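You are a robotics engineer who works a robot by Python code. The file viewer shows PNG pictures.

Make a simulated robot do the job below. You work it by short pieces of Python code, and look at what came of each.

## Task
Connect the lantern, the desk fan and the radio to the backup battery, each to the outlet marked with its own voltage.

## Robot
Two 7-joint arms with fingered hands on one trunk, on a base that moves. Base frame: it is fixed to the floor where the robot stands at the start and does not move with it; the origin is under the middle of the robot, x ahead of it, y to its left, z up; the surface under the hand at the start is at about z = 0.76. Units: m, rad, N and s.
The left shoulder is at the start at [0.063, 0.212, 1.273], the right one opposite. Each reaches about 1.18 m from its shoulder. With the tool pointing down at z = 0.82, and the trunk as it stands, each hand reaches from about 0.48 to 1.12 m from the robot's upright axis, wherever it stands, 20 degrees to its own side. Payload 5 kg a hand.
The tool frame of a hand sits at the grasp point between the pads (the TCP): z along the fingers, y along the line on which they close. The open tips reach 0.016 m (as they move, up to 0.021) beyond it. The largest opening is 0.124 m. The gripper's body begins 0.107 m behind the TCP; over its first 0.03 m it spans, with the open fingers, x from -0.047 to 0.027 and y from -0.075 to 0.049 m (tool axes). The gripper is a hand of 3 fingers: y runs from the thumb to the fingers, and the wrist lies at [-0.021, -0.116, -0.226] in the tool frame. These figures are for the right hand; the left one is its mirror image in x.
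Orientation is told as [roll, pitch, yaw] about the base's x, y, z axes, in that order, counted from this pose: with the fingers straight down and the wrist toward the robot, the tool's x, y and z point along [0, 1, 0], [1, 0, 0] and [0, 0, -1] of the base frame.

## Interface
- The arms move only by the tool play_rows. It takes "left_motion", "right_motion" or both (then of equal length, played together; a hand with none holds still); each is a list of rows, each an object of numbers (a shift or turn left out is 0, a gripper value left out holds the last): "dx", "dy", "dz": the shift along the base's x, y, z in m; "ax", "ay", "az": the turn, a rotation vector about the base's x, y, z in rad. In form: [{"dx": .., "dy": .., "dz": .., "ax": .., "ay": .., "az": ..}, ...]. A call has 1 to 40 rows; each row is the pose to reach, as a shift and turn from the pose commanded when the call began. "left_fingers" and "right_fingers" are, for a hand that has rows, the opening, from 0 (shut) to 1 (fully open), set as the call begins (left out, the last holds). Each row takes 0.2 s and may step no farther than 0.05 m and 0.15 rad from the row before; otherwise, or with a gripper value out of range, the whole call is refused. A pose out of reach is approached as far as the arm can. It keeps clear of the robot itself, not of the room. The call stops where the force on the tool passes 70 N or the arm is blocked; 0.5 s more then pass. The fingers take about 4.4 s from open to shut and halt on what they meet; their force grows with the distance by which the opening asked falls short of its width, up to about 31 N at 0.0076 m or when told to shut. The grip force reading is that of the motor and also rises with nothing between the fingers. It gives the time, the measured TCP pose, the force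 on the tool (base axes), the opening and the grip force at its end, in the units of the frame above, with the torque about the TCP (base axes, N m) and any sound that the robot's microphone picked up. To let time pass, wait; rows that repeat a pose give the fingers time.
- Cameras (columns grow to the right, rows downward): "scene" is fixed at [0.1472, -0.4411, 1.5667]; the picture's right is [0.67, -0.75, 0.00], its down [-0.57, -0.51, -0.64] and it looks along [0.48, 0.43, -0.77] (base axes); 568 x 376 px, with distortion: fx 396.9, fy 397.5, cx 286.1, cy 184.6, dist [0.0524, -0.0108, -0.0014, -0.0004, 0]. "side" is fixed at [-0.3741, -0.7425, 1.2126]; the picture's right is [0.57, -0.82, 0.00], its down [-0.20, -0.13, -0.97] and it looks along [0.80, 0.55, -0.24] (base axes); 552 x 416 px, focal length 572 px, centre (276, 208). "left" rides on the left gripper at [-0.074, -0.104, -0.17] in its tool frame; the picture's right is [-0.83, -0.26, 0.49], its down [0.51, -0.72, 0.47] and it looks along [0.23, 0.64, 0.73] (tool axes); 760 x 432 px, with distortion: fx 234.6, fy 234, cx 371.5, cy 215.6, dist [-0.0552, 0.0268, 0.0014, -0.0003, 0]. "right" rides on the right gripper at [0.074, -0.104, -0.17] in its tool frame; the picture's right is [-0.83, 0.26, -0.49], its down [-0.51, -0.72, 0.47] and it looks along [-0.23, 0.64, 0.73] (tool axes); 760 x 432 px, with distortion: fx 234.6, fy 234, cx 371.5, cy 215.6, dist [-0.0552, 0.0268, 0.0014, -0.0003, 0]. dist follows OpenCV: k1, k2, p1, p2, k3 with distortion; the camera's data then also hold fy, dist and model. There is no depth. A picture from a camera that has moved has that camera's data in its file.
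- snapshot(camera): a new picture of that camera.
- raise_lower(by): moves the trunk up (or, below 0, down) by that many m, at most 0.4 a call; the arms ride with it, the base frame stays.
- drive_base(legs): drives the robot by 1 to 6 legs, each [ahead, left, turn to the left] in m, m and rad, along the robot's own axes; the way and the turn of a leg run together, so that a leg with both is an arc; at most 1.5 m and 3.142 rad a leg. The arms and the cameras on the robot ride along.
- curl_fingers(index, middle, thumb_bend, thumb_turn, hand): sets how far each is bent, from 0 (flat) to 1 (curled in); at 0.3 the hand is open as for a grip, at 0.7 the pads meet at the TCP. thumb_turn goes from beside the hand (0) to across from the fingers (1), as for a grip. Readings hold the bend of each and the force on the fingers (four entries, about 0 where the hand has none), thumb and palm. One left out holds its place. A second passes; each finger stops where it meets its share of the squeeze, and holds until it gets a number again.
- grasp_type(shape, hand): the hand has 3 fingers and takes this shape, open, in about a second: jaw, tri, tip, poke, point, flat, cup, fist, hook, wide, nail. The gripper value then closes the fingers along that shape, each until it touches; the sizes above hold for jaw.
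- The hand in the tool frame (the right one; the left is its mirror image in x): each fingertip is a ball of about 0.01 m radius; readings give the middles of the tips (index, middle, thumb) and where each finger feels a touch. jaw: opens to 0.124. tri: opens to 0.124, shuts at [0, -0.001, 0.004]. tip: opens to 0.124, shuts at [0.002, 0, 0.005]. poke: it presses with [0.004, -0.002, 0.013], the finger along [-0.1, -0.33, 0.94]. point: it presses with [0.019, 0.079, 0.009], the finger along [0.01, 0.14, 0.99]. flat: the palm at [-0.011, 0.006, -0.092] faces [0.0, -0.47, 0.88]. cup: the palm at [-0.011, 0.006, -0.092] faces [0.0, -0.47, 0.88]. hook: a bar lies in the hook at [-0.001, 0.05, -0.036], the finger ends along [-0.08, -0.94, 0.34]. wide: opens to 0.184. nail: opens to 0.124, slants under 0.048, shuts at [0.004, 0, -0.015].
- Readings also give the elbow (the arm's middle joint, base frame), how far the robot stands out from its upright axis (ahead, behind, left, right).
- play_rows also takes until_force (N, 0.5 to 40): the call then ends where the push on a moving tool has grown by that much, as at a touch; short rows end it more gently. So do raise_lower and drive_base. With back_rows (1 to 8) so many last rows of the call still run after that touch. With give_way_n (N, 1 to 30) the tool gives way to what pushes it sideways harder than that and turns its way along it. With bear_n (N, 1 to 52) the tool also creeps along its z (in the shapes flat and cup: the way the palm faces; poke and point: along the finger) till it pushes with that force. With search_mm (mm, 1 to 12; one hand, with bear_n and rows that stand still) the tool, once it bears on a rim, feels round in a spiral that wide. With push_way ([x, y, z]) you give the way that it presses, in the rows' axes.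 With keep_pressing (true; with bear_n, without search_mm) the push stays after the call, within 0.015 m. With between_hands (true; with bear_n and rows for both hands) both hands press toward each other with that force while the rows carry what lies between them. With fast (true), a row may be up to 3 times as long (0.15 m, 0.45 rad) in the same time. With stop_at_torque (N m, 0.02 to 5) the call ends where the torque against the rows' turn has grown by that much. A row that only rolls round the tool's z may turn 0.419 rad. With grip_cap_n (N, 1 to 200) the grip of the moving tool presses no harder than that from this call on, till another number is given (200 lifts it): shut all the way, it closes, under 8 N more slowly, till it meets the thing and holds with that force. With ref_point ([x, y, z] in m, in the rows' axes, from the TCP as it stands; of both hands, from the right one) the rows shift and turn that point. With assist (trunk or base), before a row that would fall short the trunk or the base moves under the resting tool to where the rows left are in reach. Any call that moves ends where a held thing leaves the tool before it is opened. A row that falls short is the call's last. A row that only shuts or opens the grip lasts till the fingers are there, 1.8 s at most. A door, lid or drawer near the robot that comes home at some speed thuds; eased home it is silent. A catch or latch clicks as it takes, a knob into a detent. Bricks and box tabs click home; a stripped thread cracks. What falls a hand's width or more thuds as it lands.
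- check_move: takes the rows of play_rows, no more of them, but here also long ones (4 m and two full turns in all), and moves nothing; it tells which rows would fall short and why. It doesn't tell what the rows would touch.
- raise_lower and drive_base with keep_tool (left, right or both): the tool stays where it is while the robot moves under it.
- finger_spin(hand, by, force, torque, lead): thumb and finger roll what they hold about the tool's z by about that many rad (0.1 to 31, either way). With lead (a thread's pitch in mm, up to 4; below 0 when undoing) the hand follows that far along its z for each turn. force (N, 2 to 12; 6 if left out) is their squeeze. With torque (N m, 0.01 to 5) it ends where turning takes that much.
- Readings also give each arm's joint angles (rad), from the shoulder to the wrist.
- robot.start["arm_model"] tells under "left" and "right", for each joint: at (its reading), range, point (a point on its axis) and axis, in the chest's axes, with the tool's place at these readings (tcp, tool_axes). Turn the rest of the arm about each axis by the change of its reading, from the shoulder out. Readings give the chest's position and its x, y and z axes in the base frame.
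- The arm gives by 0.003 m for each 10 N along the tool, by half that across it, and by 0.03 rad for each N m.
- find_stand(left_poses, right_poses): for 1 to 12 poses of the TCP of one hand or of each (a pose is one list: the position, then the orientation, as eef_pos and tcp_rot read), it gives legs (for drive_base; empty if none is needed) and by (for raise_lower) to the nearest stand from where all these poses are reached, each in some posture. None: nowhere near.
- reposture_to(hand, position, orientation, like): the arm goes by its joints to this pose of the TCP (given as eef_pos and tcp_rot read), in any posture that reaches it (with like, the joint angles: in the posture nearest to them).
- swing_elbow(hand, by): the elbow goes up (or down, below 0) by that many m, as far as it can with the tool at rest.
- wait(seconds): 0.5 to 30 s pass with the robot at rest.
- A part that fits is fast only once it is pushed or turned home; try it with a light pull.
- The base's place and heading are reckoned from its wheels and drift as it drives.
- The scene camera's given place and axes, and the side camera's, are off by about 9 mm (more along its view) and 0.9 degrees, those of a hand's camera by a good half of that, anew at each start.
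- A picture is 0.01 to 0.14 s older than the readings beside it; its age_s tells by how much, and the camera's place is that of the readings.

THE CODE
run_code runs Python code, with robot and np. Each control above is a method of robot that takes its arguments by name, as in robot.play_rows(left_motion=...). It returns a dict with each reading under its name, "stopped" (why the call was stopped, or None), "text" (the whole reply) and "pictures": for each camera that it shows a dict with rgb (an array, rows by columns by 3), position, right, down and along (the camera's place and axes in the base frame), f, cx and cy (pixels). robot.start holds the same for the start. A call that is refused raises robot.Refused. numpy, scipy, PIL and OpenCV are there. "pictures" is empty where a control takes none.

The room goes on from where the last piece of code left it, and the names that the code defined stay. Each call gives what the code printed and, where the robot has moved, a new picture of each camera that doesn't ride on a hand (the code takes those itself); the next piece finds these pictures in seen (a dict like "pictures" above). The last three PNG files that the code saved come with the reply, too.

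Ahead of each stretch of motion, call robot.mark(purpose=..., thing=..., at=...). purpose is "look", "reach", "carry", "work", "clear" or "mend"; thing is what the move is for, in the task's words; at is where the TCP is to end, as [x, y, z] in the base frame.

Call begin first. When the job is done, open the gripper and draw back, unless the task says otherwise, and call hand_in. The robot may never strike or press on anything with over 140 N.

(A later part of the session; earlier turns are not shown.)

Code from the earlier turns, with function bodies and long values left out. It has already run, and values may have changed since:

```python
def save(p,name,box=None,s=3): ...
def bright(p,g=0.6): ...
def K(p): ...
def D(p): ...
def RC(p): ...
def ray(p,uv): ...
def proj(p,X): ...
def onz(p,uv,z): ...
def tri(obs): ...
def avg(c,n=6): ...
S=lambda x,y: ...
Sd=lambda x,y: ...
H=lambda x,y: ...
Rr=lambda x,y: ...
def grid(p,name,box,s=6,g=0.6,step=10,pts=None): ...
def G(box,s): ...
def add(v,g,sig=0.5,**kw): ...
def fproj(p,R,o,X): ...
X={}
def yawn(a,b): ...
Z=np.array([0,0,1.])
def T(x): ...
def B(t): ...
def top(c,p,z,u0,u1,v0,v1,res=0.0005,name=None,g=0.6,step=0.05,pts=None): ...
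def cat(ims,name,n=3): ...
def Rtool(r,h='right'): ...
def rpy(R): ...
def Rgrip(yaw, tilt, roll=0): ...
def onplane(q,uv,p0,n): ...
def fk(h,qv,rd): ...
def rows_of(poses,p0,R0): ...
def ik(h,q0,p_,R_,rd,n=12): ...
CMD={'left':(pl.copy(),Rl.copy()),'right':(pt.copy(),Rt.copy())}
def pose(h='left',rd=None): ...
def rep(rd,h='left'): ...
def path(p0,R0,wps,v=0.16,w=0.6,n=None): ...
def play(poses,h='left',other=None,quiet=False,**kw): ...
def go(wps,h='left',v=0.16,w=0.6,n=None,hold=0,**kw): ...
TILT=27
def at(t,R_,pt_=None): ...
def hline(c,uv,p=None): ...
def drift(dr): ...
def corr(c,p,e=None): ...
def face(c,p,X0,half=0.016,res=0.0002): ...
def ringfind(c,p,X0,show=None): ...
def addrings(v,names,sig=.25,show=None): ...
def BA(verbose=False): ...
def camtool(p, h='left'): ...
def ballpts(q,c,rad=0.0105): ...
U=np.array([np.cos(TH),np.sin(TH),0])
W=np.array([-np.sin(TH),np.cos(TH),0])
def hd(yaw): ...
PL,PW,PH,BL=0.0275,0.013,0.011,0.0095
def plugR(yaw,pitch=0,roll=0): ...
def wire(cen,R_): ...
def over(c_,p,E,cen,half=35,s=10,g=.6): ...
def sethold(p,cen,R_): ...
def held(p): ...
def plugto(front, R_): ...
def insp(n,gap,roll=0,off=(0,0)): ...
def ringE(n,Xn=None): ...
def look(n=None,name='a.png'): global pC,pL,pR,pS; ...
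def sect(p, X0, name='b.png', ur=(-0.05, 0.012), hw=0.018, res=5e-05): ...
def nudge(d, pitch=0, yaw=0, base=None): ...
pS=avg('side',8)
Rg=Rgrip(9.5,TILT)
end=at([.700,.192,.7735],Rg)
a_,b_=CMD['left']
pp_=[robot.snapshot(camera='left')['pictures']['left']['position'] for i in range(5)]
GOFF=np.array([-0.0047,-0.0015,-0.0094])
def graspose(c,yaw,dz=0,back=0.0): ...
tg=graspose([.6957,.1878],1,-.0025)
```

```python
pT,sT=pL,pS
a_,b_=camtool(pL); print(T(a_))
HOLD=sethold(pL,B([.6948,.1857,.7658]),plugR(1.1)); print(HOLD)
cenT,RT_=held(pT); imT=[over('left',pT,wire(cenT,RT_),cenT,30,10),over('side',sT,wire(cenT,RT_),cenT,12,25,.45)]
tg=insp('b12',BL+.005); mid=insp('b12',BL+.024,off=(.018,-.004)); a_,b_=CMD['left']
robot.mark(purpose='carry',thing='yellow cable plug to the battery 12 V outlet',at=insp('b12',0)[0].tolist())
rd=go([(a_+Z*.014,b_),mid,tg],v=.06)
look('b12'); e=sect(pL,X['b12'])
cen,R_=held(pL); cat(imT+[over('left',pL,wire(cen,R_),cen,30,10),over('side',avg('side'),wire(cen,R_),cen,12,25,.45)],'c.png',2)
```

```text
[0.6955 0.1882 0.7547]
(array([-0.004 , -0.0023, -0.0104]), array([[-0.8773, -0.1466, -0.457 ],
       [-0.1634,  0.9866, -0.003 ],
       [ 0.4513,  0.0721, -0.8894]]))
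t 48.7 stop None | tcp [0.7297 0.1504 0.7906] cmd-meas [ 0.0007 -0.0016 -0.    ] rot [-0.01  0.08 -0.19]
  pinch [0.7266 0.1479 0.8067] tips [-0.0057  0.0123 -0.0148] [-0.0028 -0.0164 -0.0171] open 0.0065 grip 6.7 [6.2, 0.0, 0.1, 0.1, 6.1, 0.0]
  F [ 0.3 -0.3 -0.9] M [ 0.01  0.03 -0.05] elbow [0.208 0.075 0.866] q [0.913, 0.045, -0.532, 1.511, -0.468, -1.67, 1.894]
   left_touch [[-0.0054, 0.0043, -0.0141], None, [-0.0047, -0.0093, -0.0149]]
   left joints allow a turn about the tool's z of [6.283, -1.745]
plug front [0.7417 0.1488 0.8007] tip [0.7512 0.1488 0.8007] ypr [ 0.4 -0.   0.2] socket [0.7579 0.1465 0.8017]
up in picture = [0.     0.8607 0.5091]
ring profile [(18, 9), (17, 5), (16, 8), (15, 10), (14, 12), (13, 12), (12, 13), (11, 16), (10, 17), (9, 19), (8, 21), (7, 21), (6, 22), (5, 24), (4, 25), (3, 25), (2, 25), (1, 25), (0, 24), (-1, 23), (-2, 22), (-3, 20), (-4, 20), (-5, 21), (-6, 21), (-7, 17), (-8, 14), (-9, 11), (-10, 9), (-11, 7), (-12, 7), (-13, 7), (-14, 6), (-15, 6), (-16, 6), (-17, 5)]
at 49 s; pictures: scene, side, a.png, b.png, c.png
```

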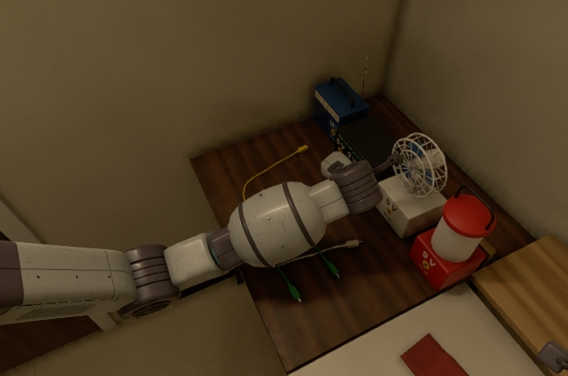

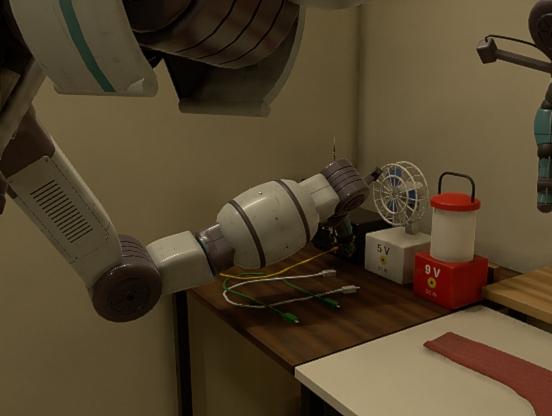

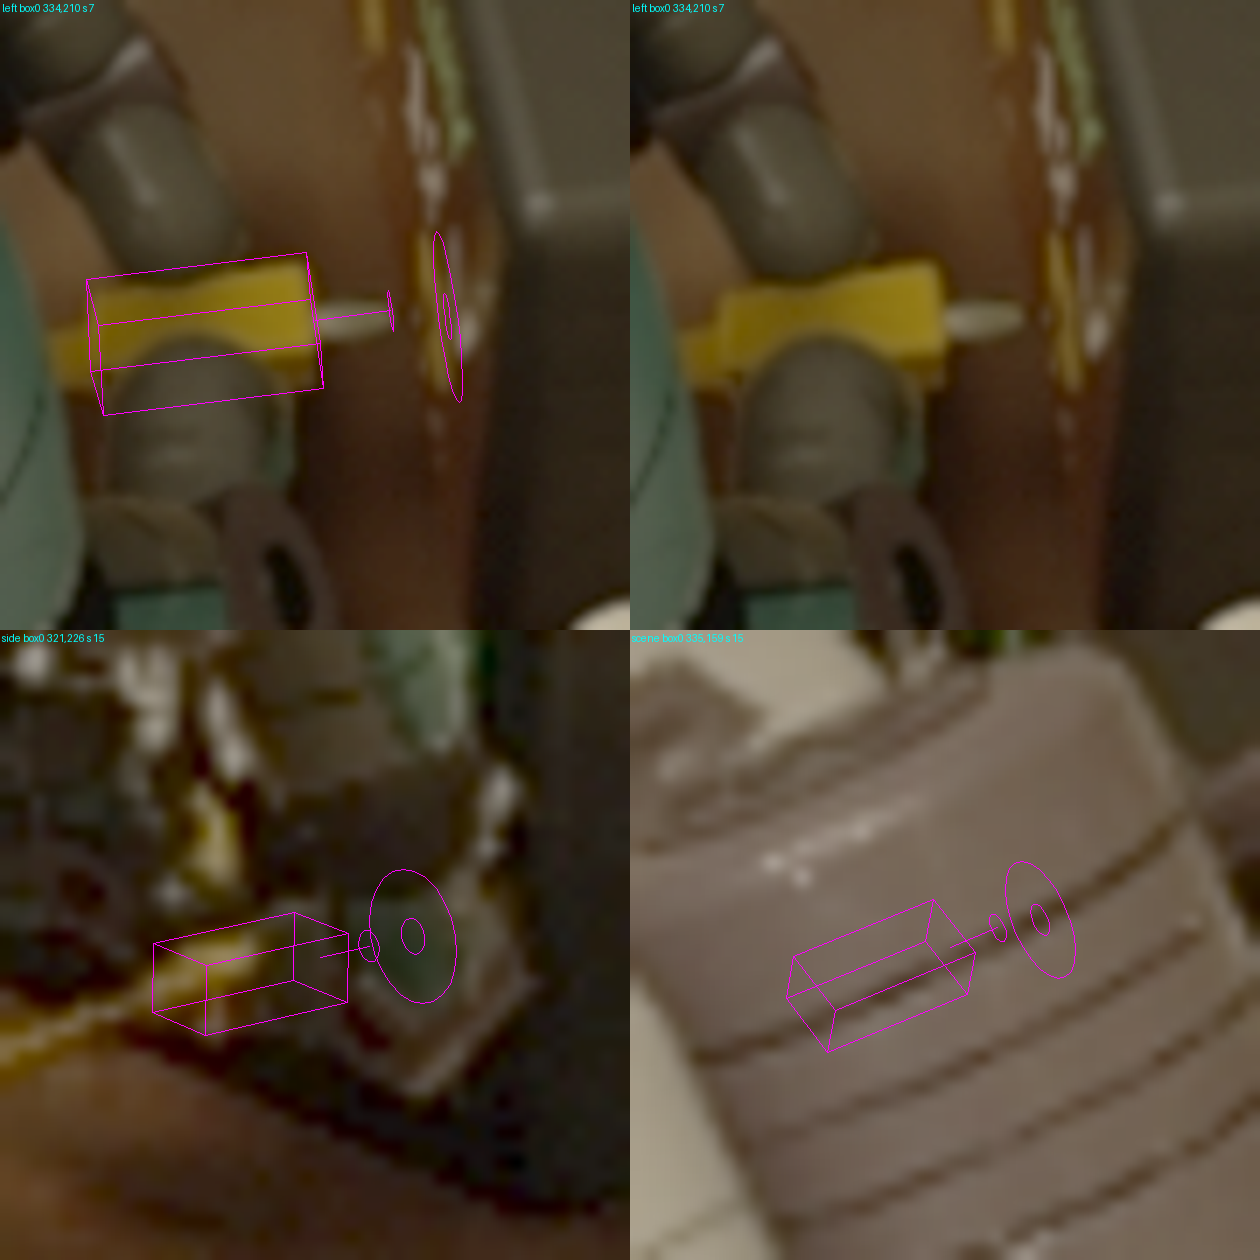

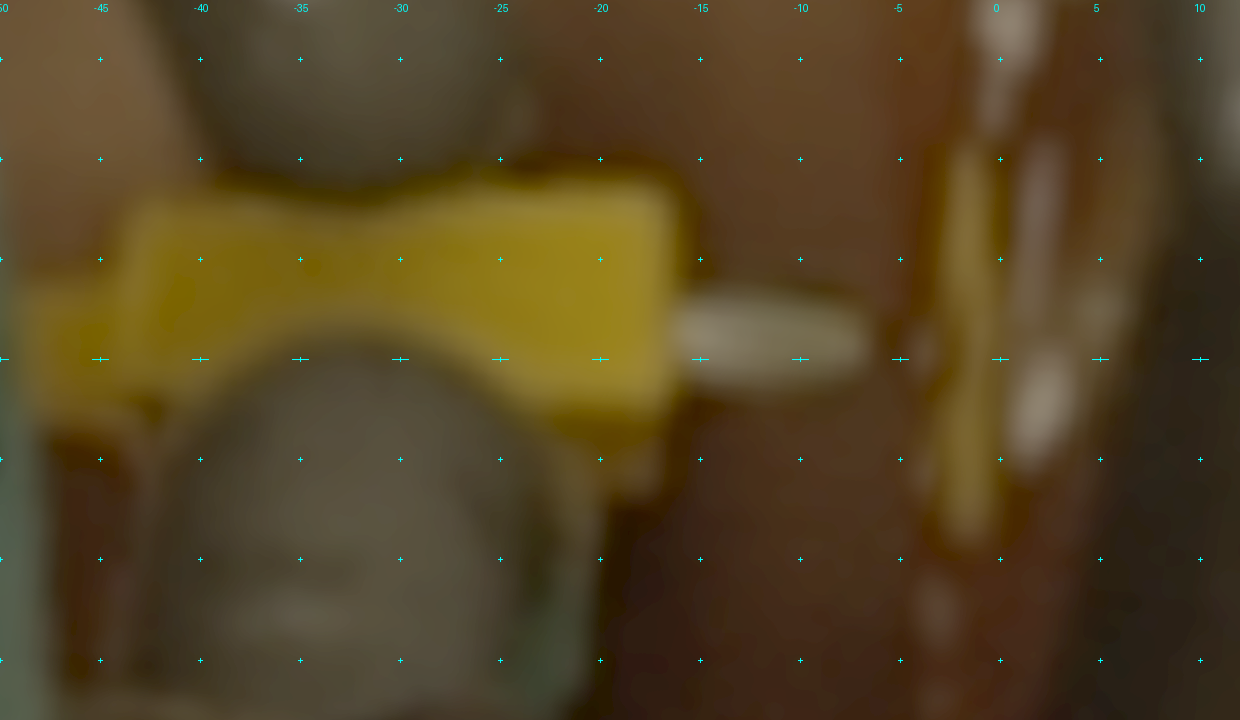

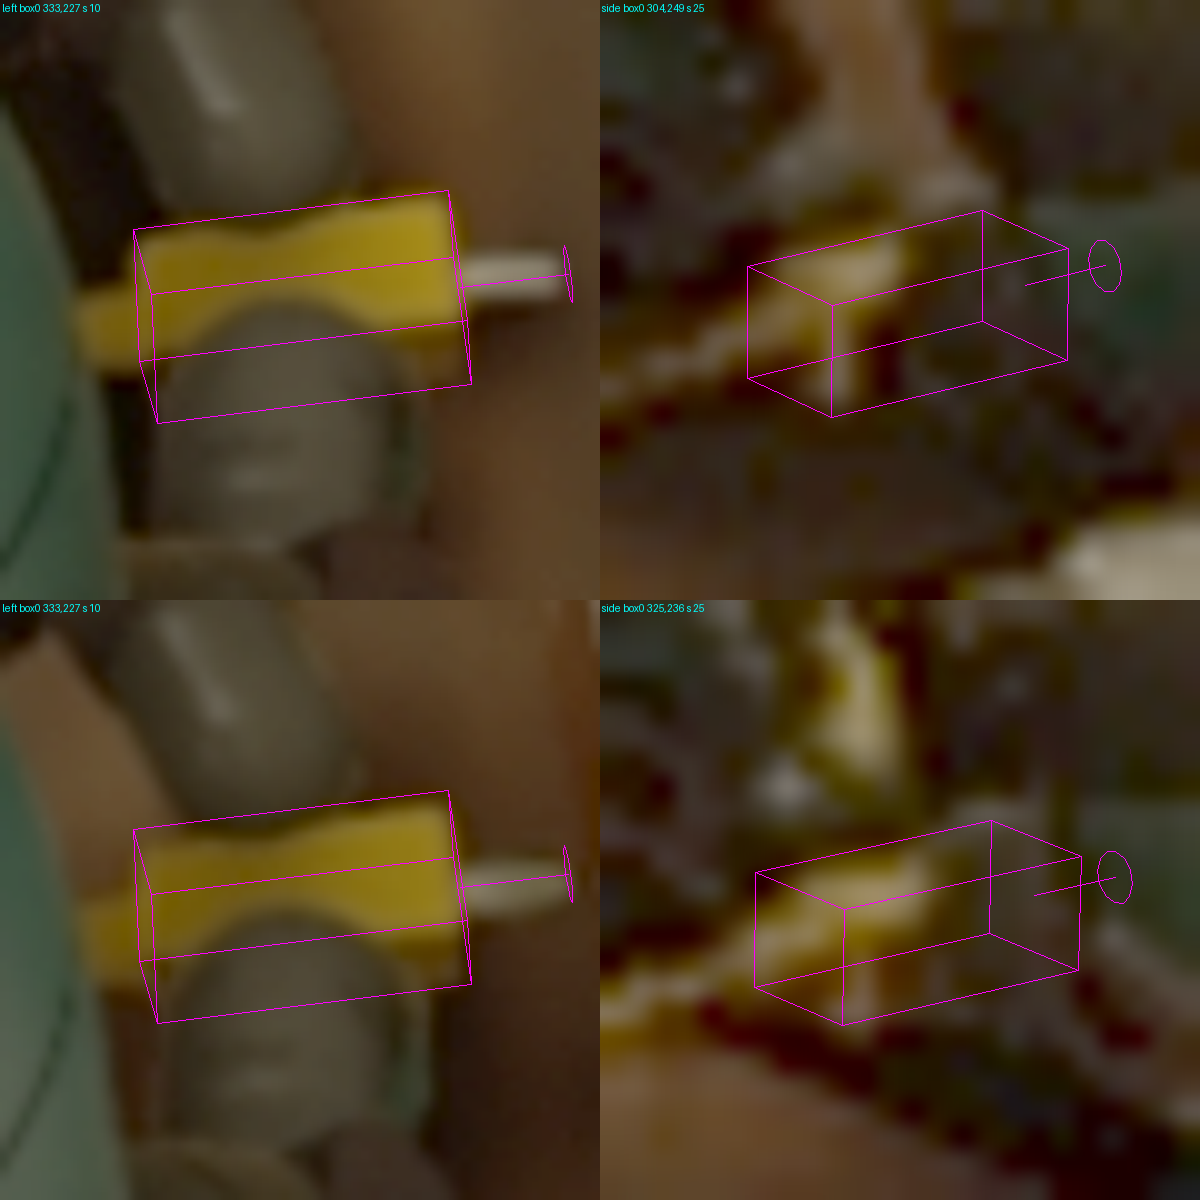

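```python
pA=pL
robot.mark(purpose='work',thing='yellow plug into the battery 12 V outlet',at=insp('b12',0)[0].tolist())
al=nudge([0,-.0010,.0015])
rd=play([(al[0]+U*s,al[1]) for s in (.0015,.0032,.0046,.0058,.0068,.0068,.0068)],left_fingers=0.0,grip_cap_n=14)
print('mean',T(rd['left_mean force']))
look('b12'); e=sect(pL,X['b12'])
```

```text
t 50.2 stop None | tcp [0.7372 0.1486 0.7916] cmd-meas [ 0.     -0.0007  0.0005] rot [-0.07  0.07 -0.3 ]
  pinch [0.7341 0.146  0.8077] tips [-0.0057  0.0123 -0.0148] [-0.0028 -0.0164 -0.0171] open 0.0066 grip 6.2 [6.3, 0.0, 0.0, 0.0, 6.4, 0.1]
  F [-1.3 -0.5  0. ] M [0.   0.   0.01] elbow [0.211 0.074 0.87 ] q [0.923, 0.037, -0.532, 1.496, -0.469, -1.665, 1.894]
   left_mean force [-1.55, 0.52, 0.28]
   left_touch [[-0.0043, 0.0043, -0.0133], None, [-0.0037, -0.0085, -0.0156]]
   right_mean force [0.32, 0.13, -0.3]
   left joints allow a turn about the tool's z of [6.283, -1.745]
mean [-1.6309 -0.1142  0.28  ]
plug front [0.748  0.1458 0.8017] tip [0.7575 0.1459 0.8017] ypr [ 0.4 -0.   0.1] socket [0.7579 0.1465 0.8017]
up in picture = [0.     0.8565 0.5162]
ring profile [(18, 18), (17, 16), (16, 13), (15, 11), (14, 12), (13, 13), (12, 13), (11, 13), (10, 14), (9, 16), (8, 19), (7, 19), (6, 22), (5, 24), (4, 24), (3, 24), (2, 22), (1, 18), (0, 16), (-1, 14), (-2, 14), (-3, 15), (-4, 15), (-5, 18), (-6, 19), (-7, 19), (-8, 16), (-9, 14), (-10, 12), (-11, 9), (-12, 8), (-13, 7), (-14, 6), (-15, 6), (-16, 6), (-17, 6)]
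at 50 s; pictures: scene, side, a.png, b.png
```

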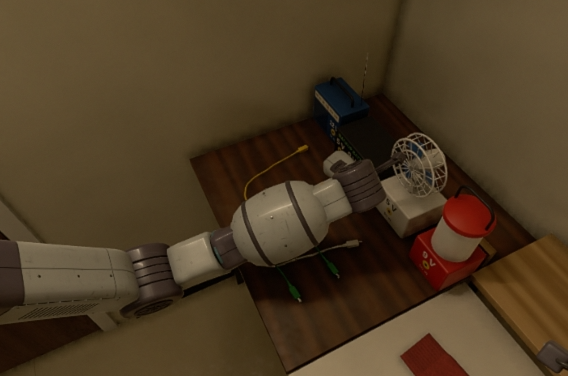

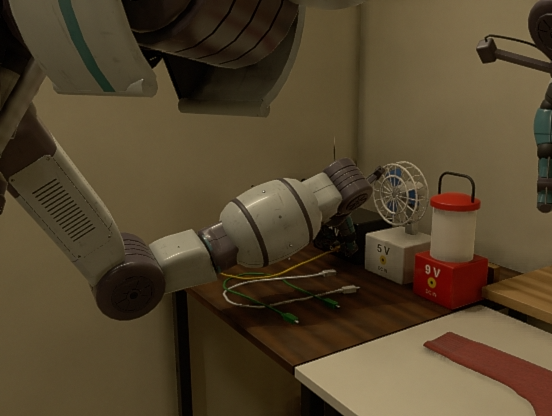

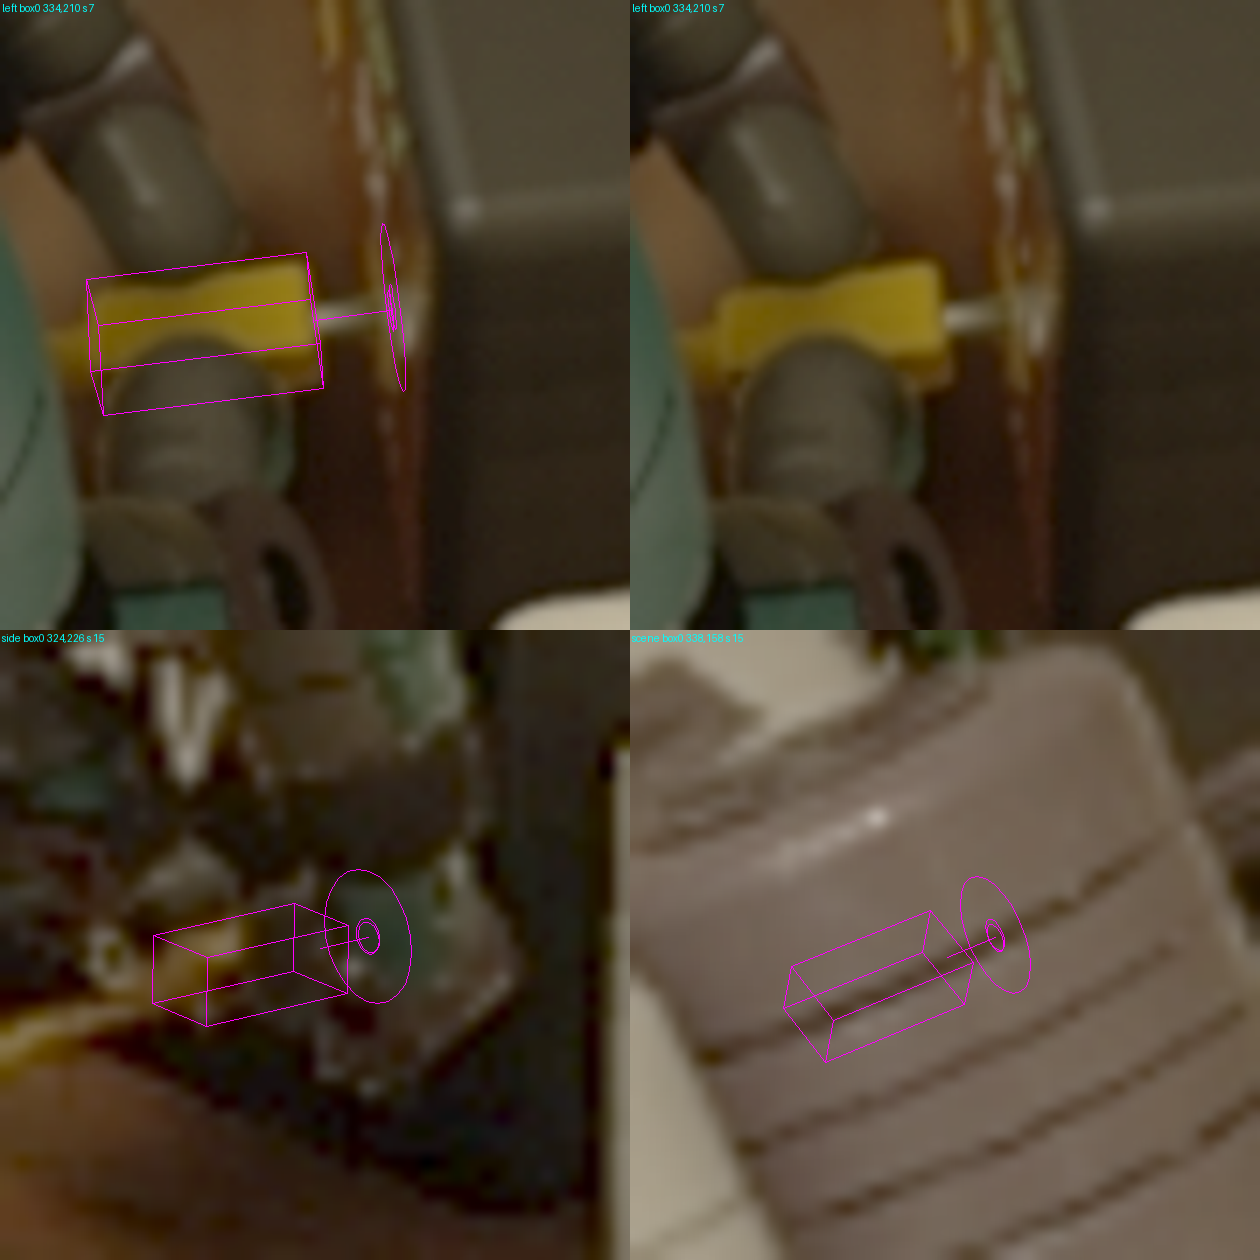

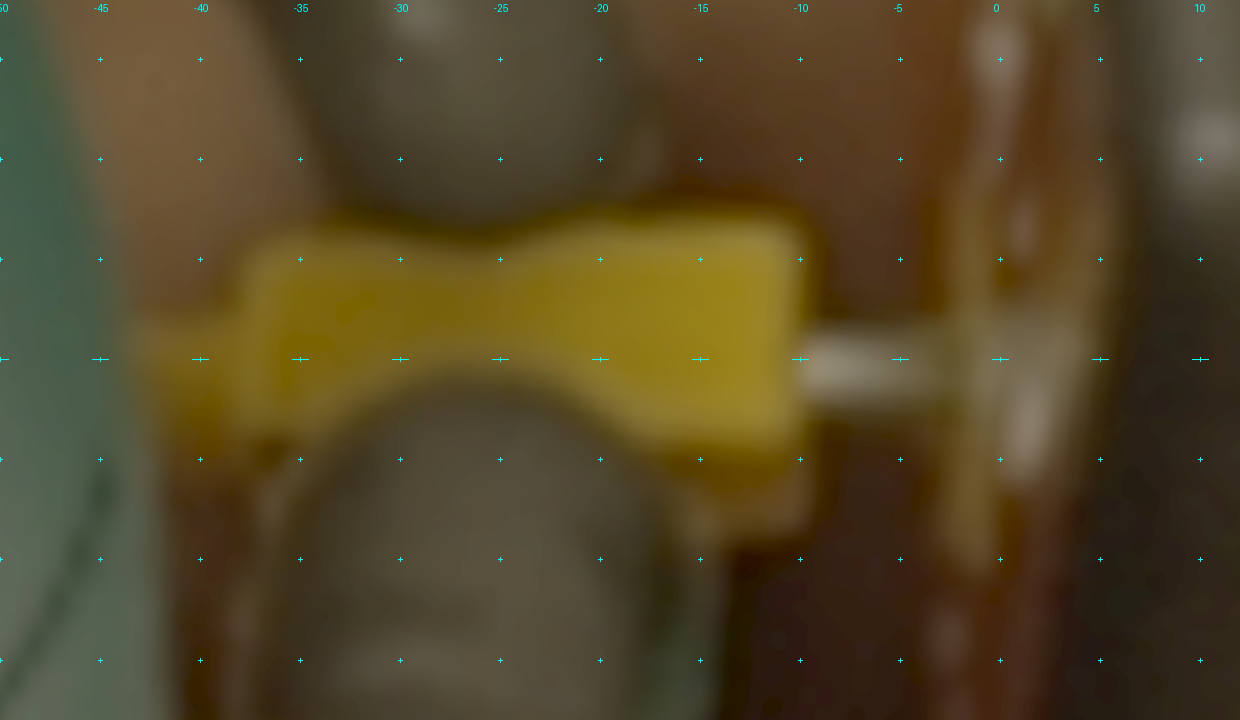

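```python
pB=pL
al=nudge([0,-.0002,.0004])
rd=play([(al[0]+U*s,al[1]) for s in (.0007,.0015,.0015,.0015,.0015)])
print('mean',T(rd['left_mean force']))
look('b12'); e=sect(pL,X['b12'])
```

```text
t 51.4 stop None | tcp [0.7367 0.1484 0.7907] cmd-meas [ 0.002  -0.0007  0.0018] rot [-0.14  0.17 -0.3 ]
  pinch [0.7336 0.1458 0.8068] tips [-0.0057  0.0123 -0.0148] [-0.0028 -0.0164 -0.0171] open 0.0065 grip 13.4 [11.7, 0.0, 0.0, 0.0, 12.2, 0.0]
  F [-3.3  0.1  0.6] M [ 0.   -0.03 -0.04] elbow [0.212 0.073 0.869] q [0.925, 0.035, -0.532, 1.491, -0.469, -1.665, 1.894]
   left_mean force [-2.56, 0.97, 0.2]
   left_touch [[-0.0032, 0.0043, -0.0106], None, [-0.0038, -0.0094, -0.0125]]
   right_mean force [0.09, -0.06, -0.01]
   left joints allow a turn about the tool's z of [6.283, -1.745]
mean [-2.7363 -0.0859  0.2   ]
plug front [0.7501 0.1461 0.8032] tip [0.7596 0.1462 0.8032] ypr [ 0.5 -0.1  0.1] socket [0.7579 0.1465 0.8017]
up in picture = [0.     0.8591 0.5118]
ring profile [(18, 16), (17, 13), (16, 12), (15, 14), (14, 15), (13, 15), (12, 15), (11, 16), (10, 18), (9, 22), (8, 26), (7, 28), (6, 32), (5, 31), (4, 29), (3, 26), (2, 23), (1, 19), (0, 18), (-1, 21), (-2, 24), (-3, 24), (-4, 25), (-5, 23), (-6, 22), (-7, 19), (-8, 15), (-9, 12), (-10, 10), (-11, 7), (-12, 8), (-13, 8), (-14, 7), (-15, 7), (-16, 7), (-17, 7)]
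at 51 s; pictures: scene, side, a.png, b.png
```

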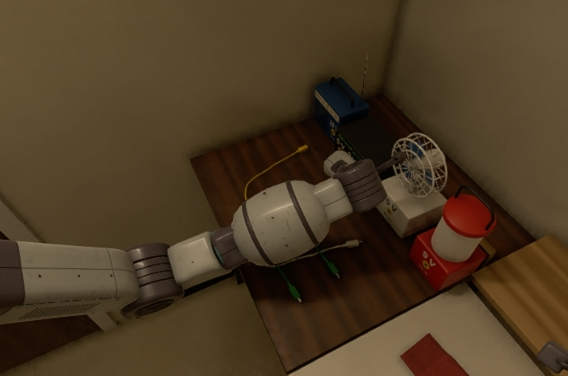

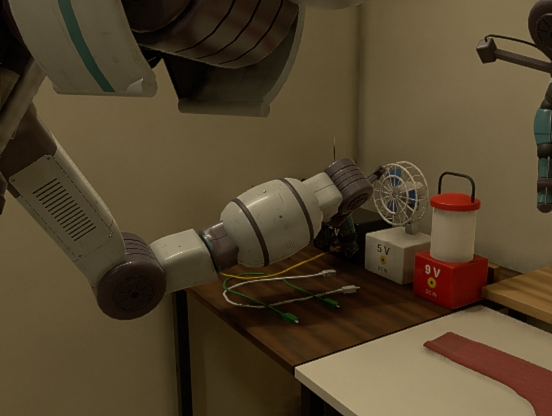

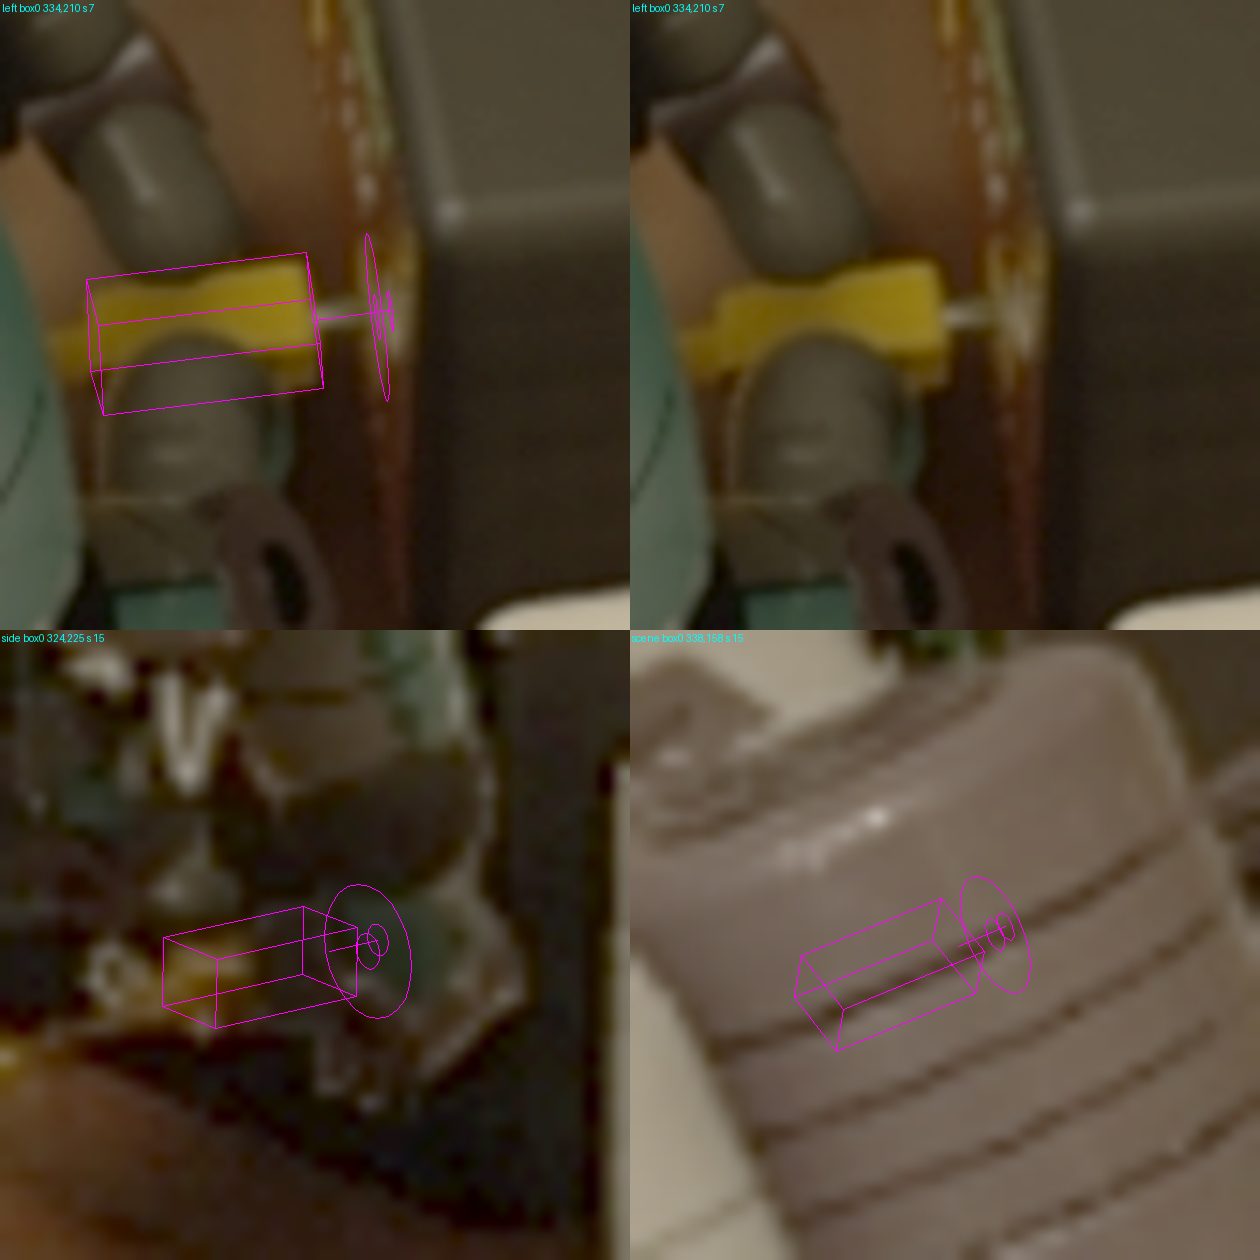

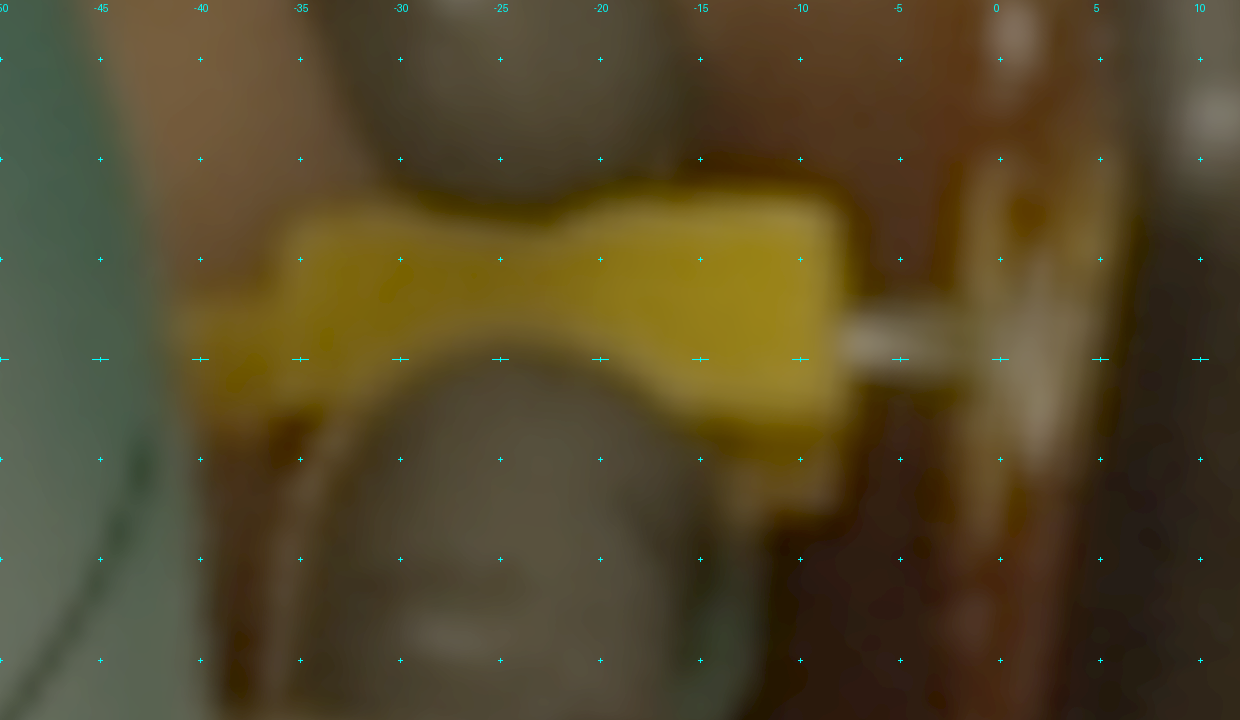

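```python
al=nudge([0,0,.0002])
rd=play([(al[0]+U*s,al[1]) for s in (.001,.002,.003,.004,.004,.004)],grip_cap_n=16)
print('mean',T(rd['left_mean force']))
look('b12'); e=sect(pL,X['b12'])
```

```text
t 52.7 stop None | tcp [0.7385 0.1475 0.7906] cmd-meas [0.0042 0.0002 0.0021] rot [-0.14  0.17 -0.3 ]
  pinch [0.736  0.1449 0.8065] tips [-0.0061  0.0116 -0.0137] [-0.0034 -0.0159 -0.0171] open 0.0065 grip 16.0 [13.4, 0.1, 0.1, 0.0, 13.3, 0.0]
  F [-7.2 -0.1  0.4] M [ 0.02 -0.07 -0.05] elbow [0.215 0.069 0.872] q [0.929, 0.031, -0.531, 1.484, -0.471, -1.662, 1.895]
   left_mean force [-6.02, 2.36, 0.8]
   left_touch [[-0.0035, 0.0038, -0.0117], None, [-0.004, -0.0084, -0.013]]
   right_mean force [-0.56, 0.08, -0.04]
   left joints allow a turn about the tool's z of [6.283, -1.745]
mean [-6.4648 -0.129   0.8   ]
plug front [0.7515 0.1439 0.8019] tip [0.761  0.144  0.8019] ypr [ 0.5 -0.1  0.1] socket [0.7579 0.1465 0.8017]
up in picture = [0.     0.8532 0.5216]
ring profile [(18, 21), (17, 18), (16, 17), (15, 15), (14, 13), (13, 12), (12, 14), (11, 14), (10, 15), (9, 16), (8, 17), (7, 18), (6, 22), (5, 24), (4, 25), (3, 27), (2, 28), (1, 26), (0, 23), (-1, 19), (-2, 17), (-3, 16), (-4, 15), (-5, 17), (-6, 20), (-7, 21), (-8, 21), (-9, 18), (-10, 15), (-11, 13), (-12, 10), (-13, 8), (-14, 8), (-15, 8), (-16, 7), (-17, 8)]
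at 53 s; pictures: scene, side, a.png, b.png
```

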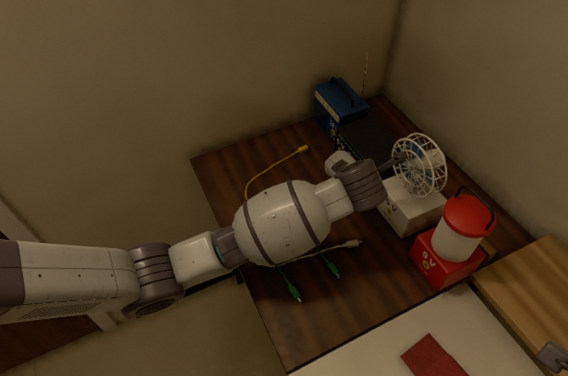

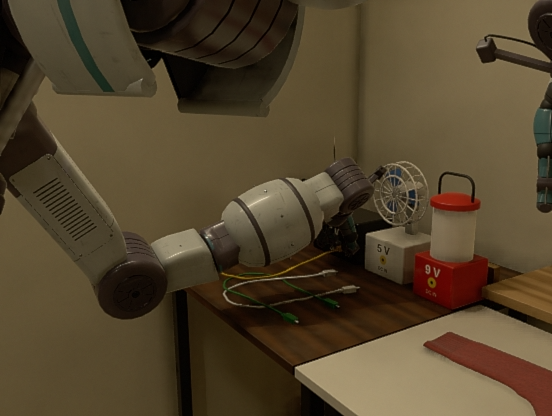

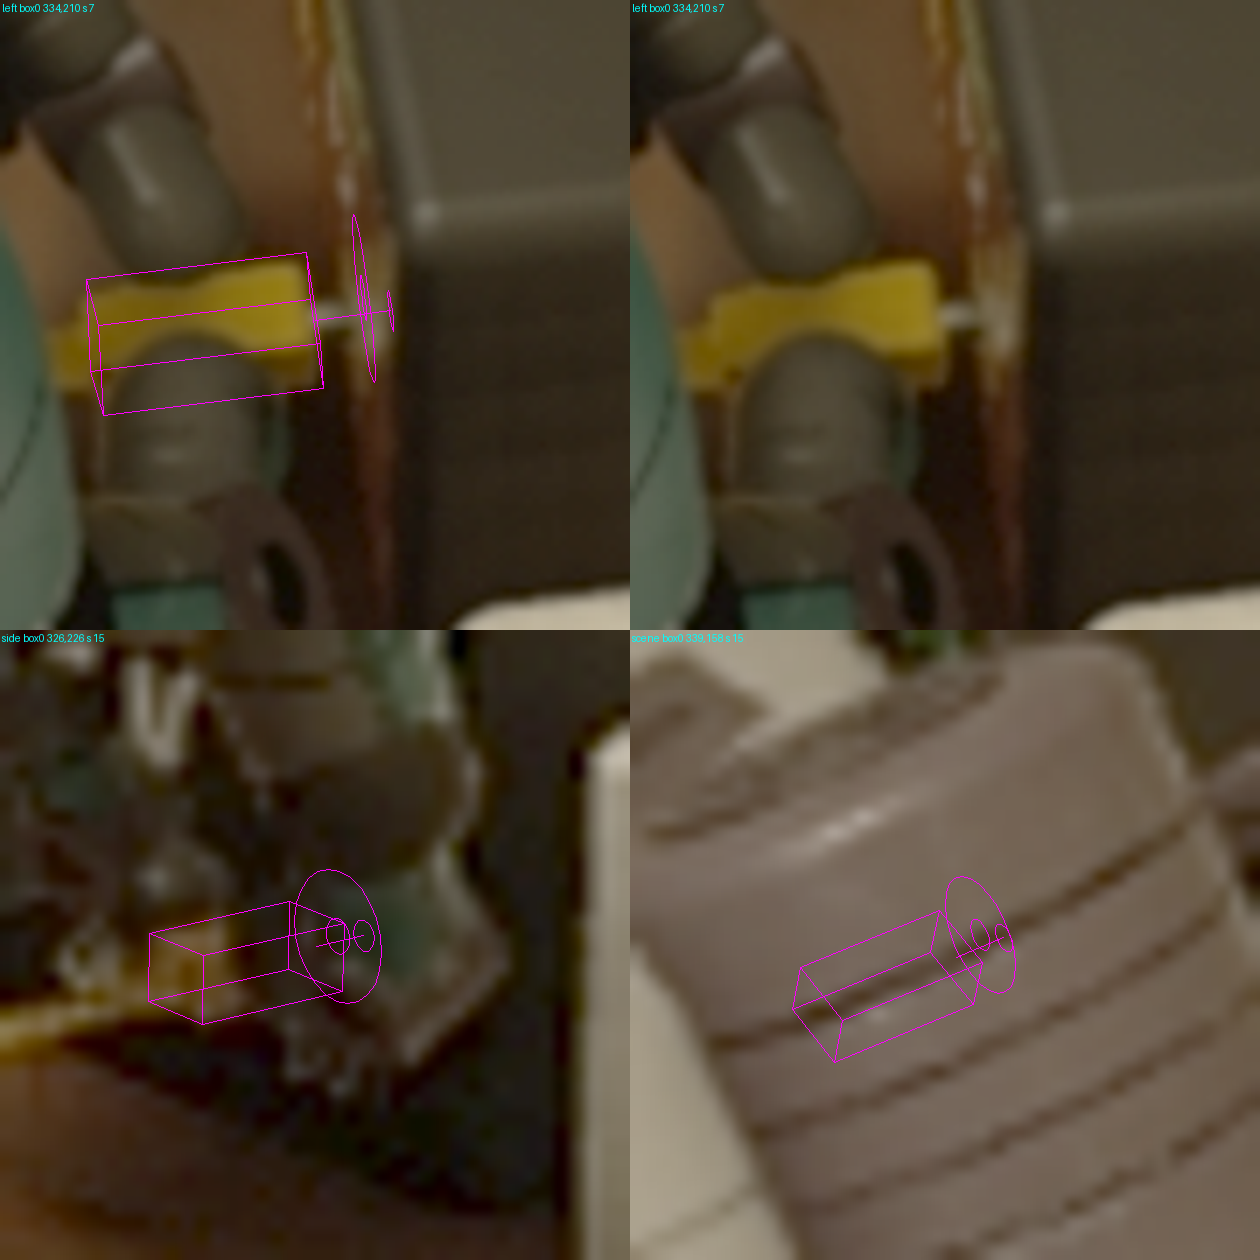

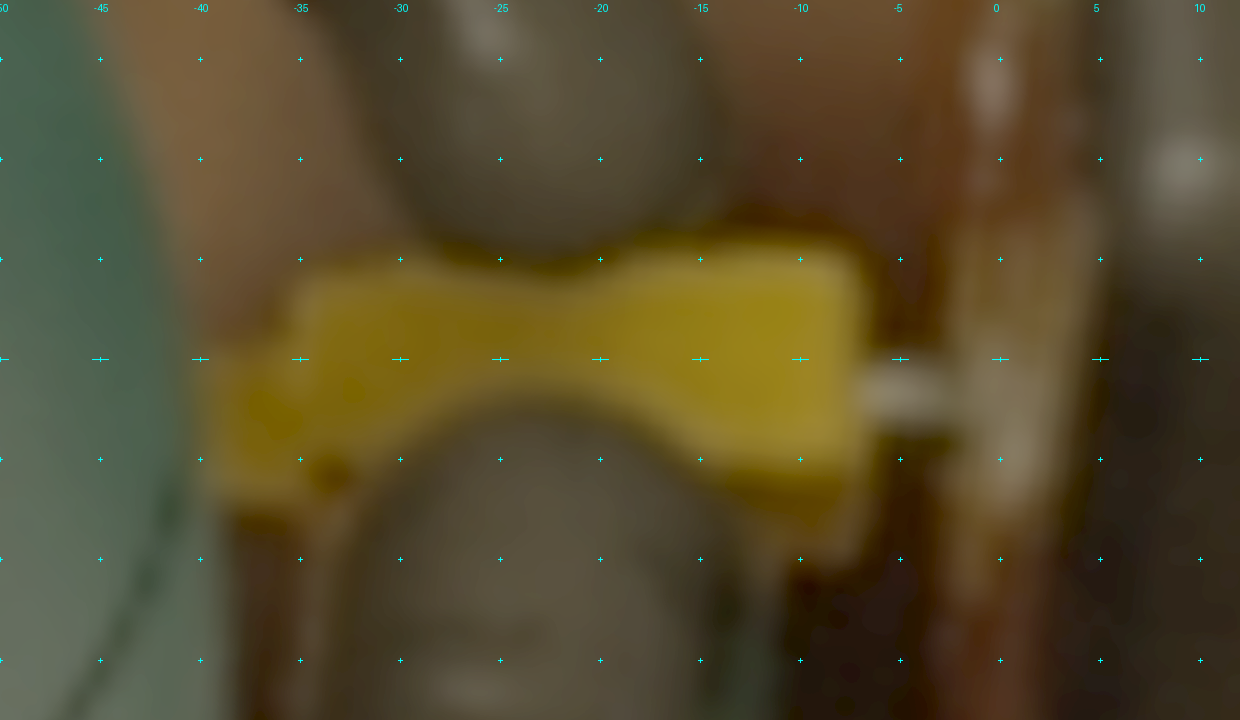

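```python
al=nudge([0,0,.0016])
rd=play([(al[0]+U*s,al[1]) for s in (.0005,.0015,.003,.0045,.0045,.0045)])
print('mean',T(rd['left_mean force']))
look('b12'); e=sect(pL,X['b12'])
```

```text
t 54.0 stop None | tcp [0.7418 0.1484 0.7935] cmd-meas [ 0.0054 -0.0007  0.0008] rot [-0.15  0.23 -0.3 ]
  pinch [0.7379 0.146  0.809 ] tips [-0.0056  0.012  -0.0142] [-0.0012 -0.0154 -0.0172] open 0.0064 grip 16.1 [14.6, 0.0, 0.1, 0.0, 14.6, 0.0]
  F [-11.2  -0.1   1.1] M [ 0.02 -0.11 -0.05] elbow [0.217 0.071 0.874] q [0.937, 0.026, -0.531, 1.471, -0.471, -1.658, 1.895]
   left_mean force [-9.85, 3.87, 1.27]
   left_touch [[-0.0032, 0.0047, -0.0107], None, [-0.0019, -0.008, -0.0124]]
   right_mean force [-0.12, -0.18, -0.11]
   left joints allow a turn about the tool's z of [6.283, -1.745]
mean [-10.581   -0.2033   1.27  ]
plug front [0.7552 0.1454 0.8033] tip [0.7647 0.1455 0.8034] ypr [ 0.4 -0.2  0.1] socket [0.7579 0.1465 0.8017]
up in picture = [0.     0.8582 0.5133]
ring profile [(18, 20), (17, 18), (16, 16), (15, 15), (14, 13), (13, 14), (12, 15), (11, 15), (10, 16), (9, 20), (8, 24), (7, 28), (6, 29), (5, 31), (4, 30), (3, 28), (2, 24), (1, 21), (0, 23), (-1, 26), (-2, 26), (-3, 24), (-4, 21), (-5, 20), (-6, 20), (-7, 19), (-8, 16), (-9, 13), (-10, 10), (-11, 8), (-12, 6), (-13, 6), (-14, 5), (-15, 6), (-16, 6), (-17, 6)]
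at 54 s; pictures: scene, side, a.png, b.png
```

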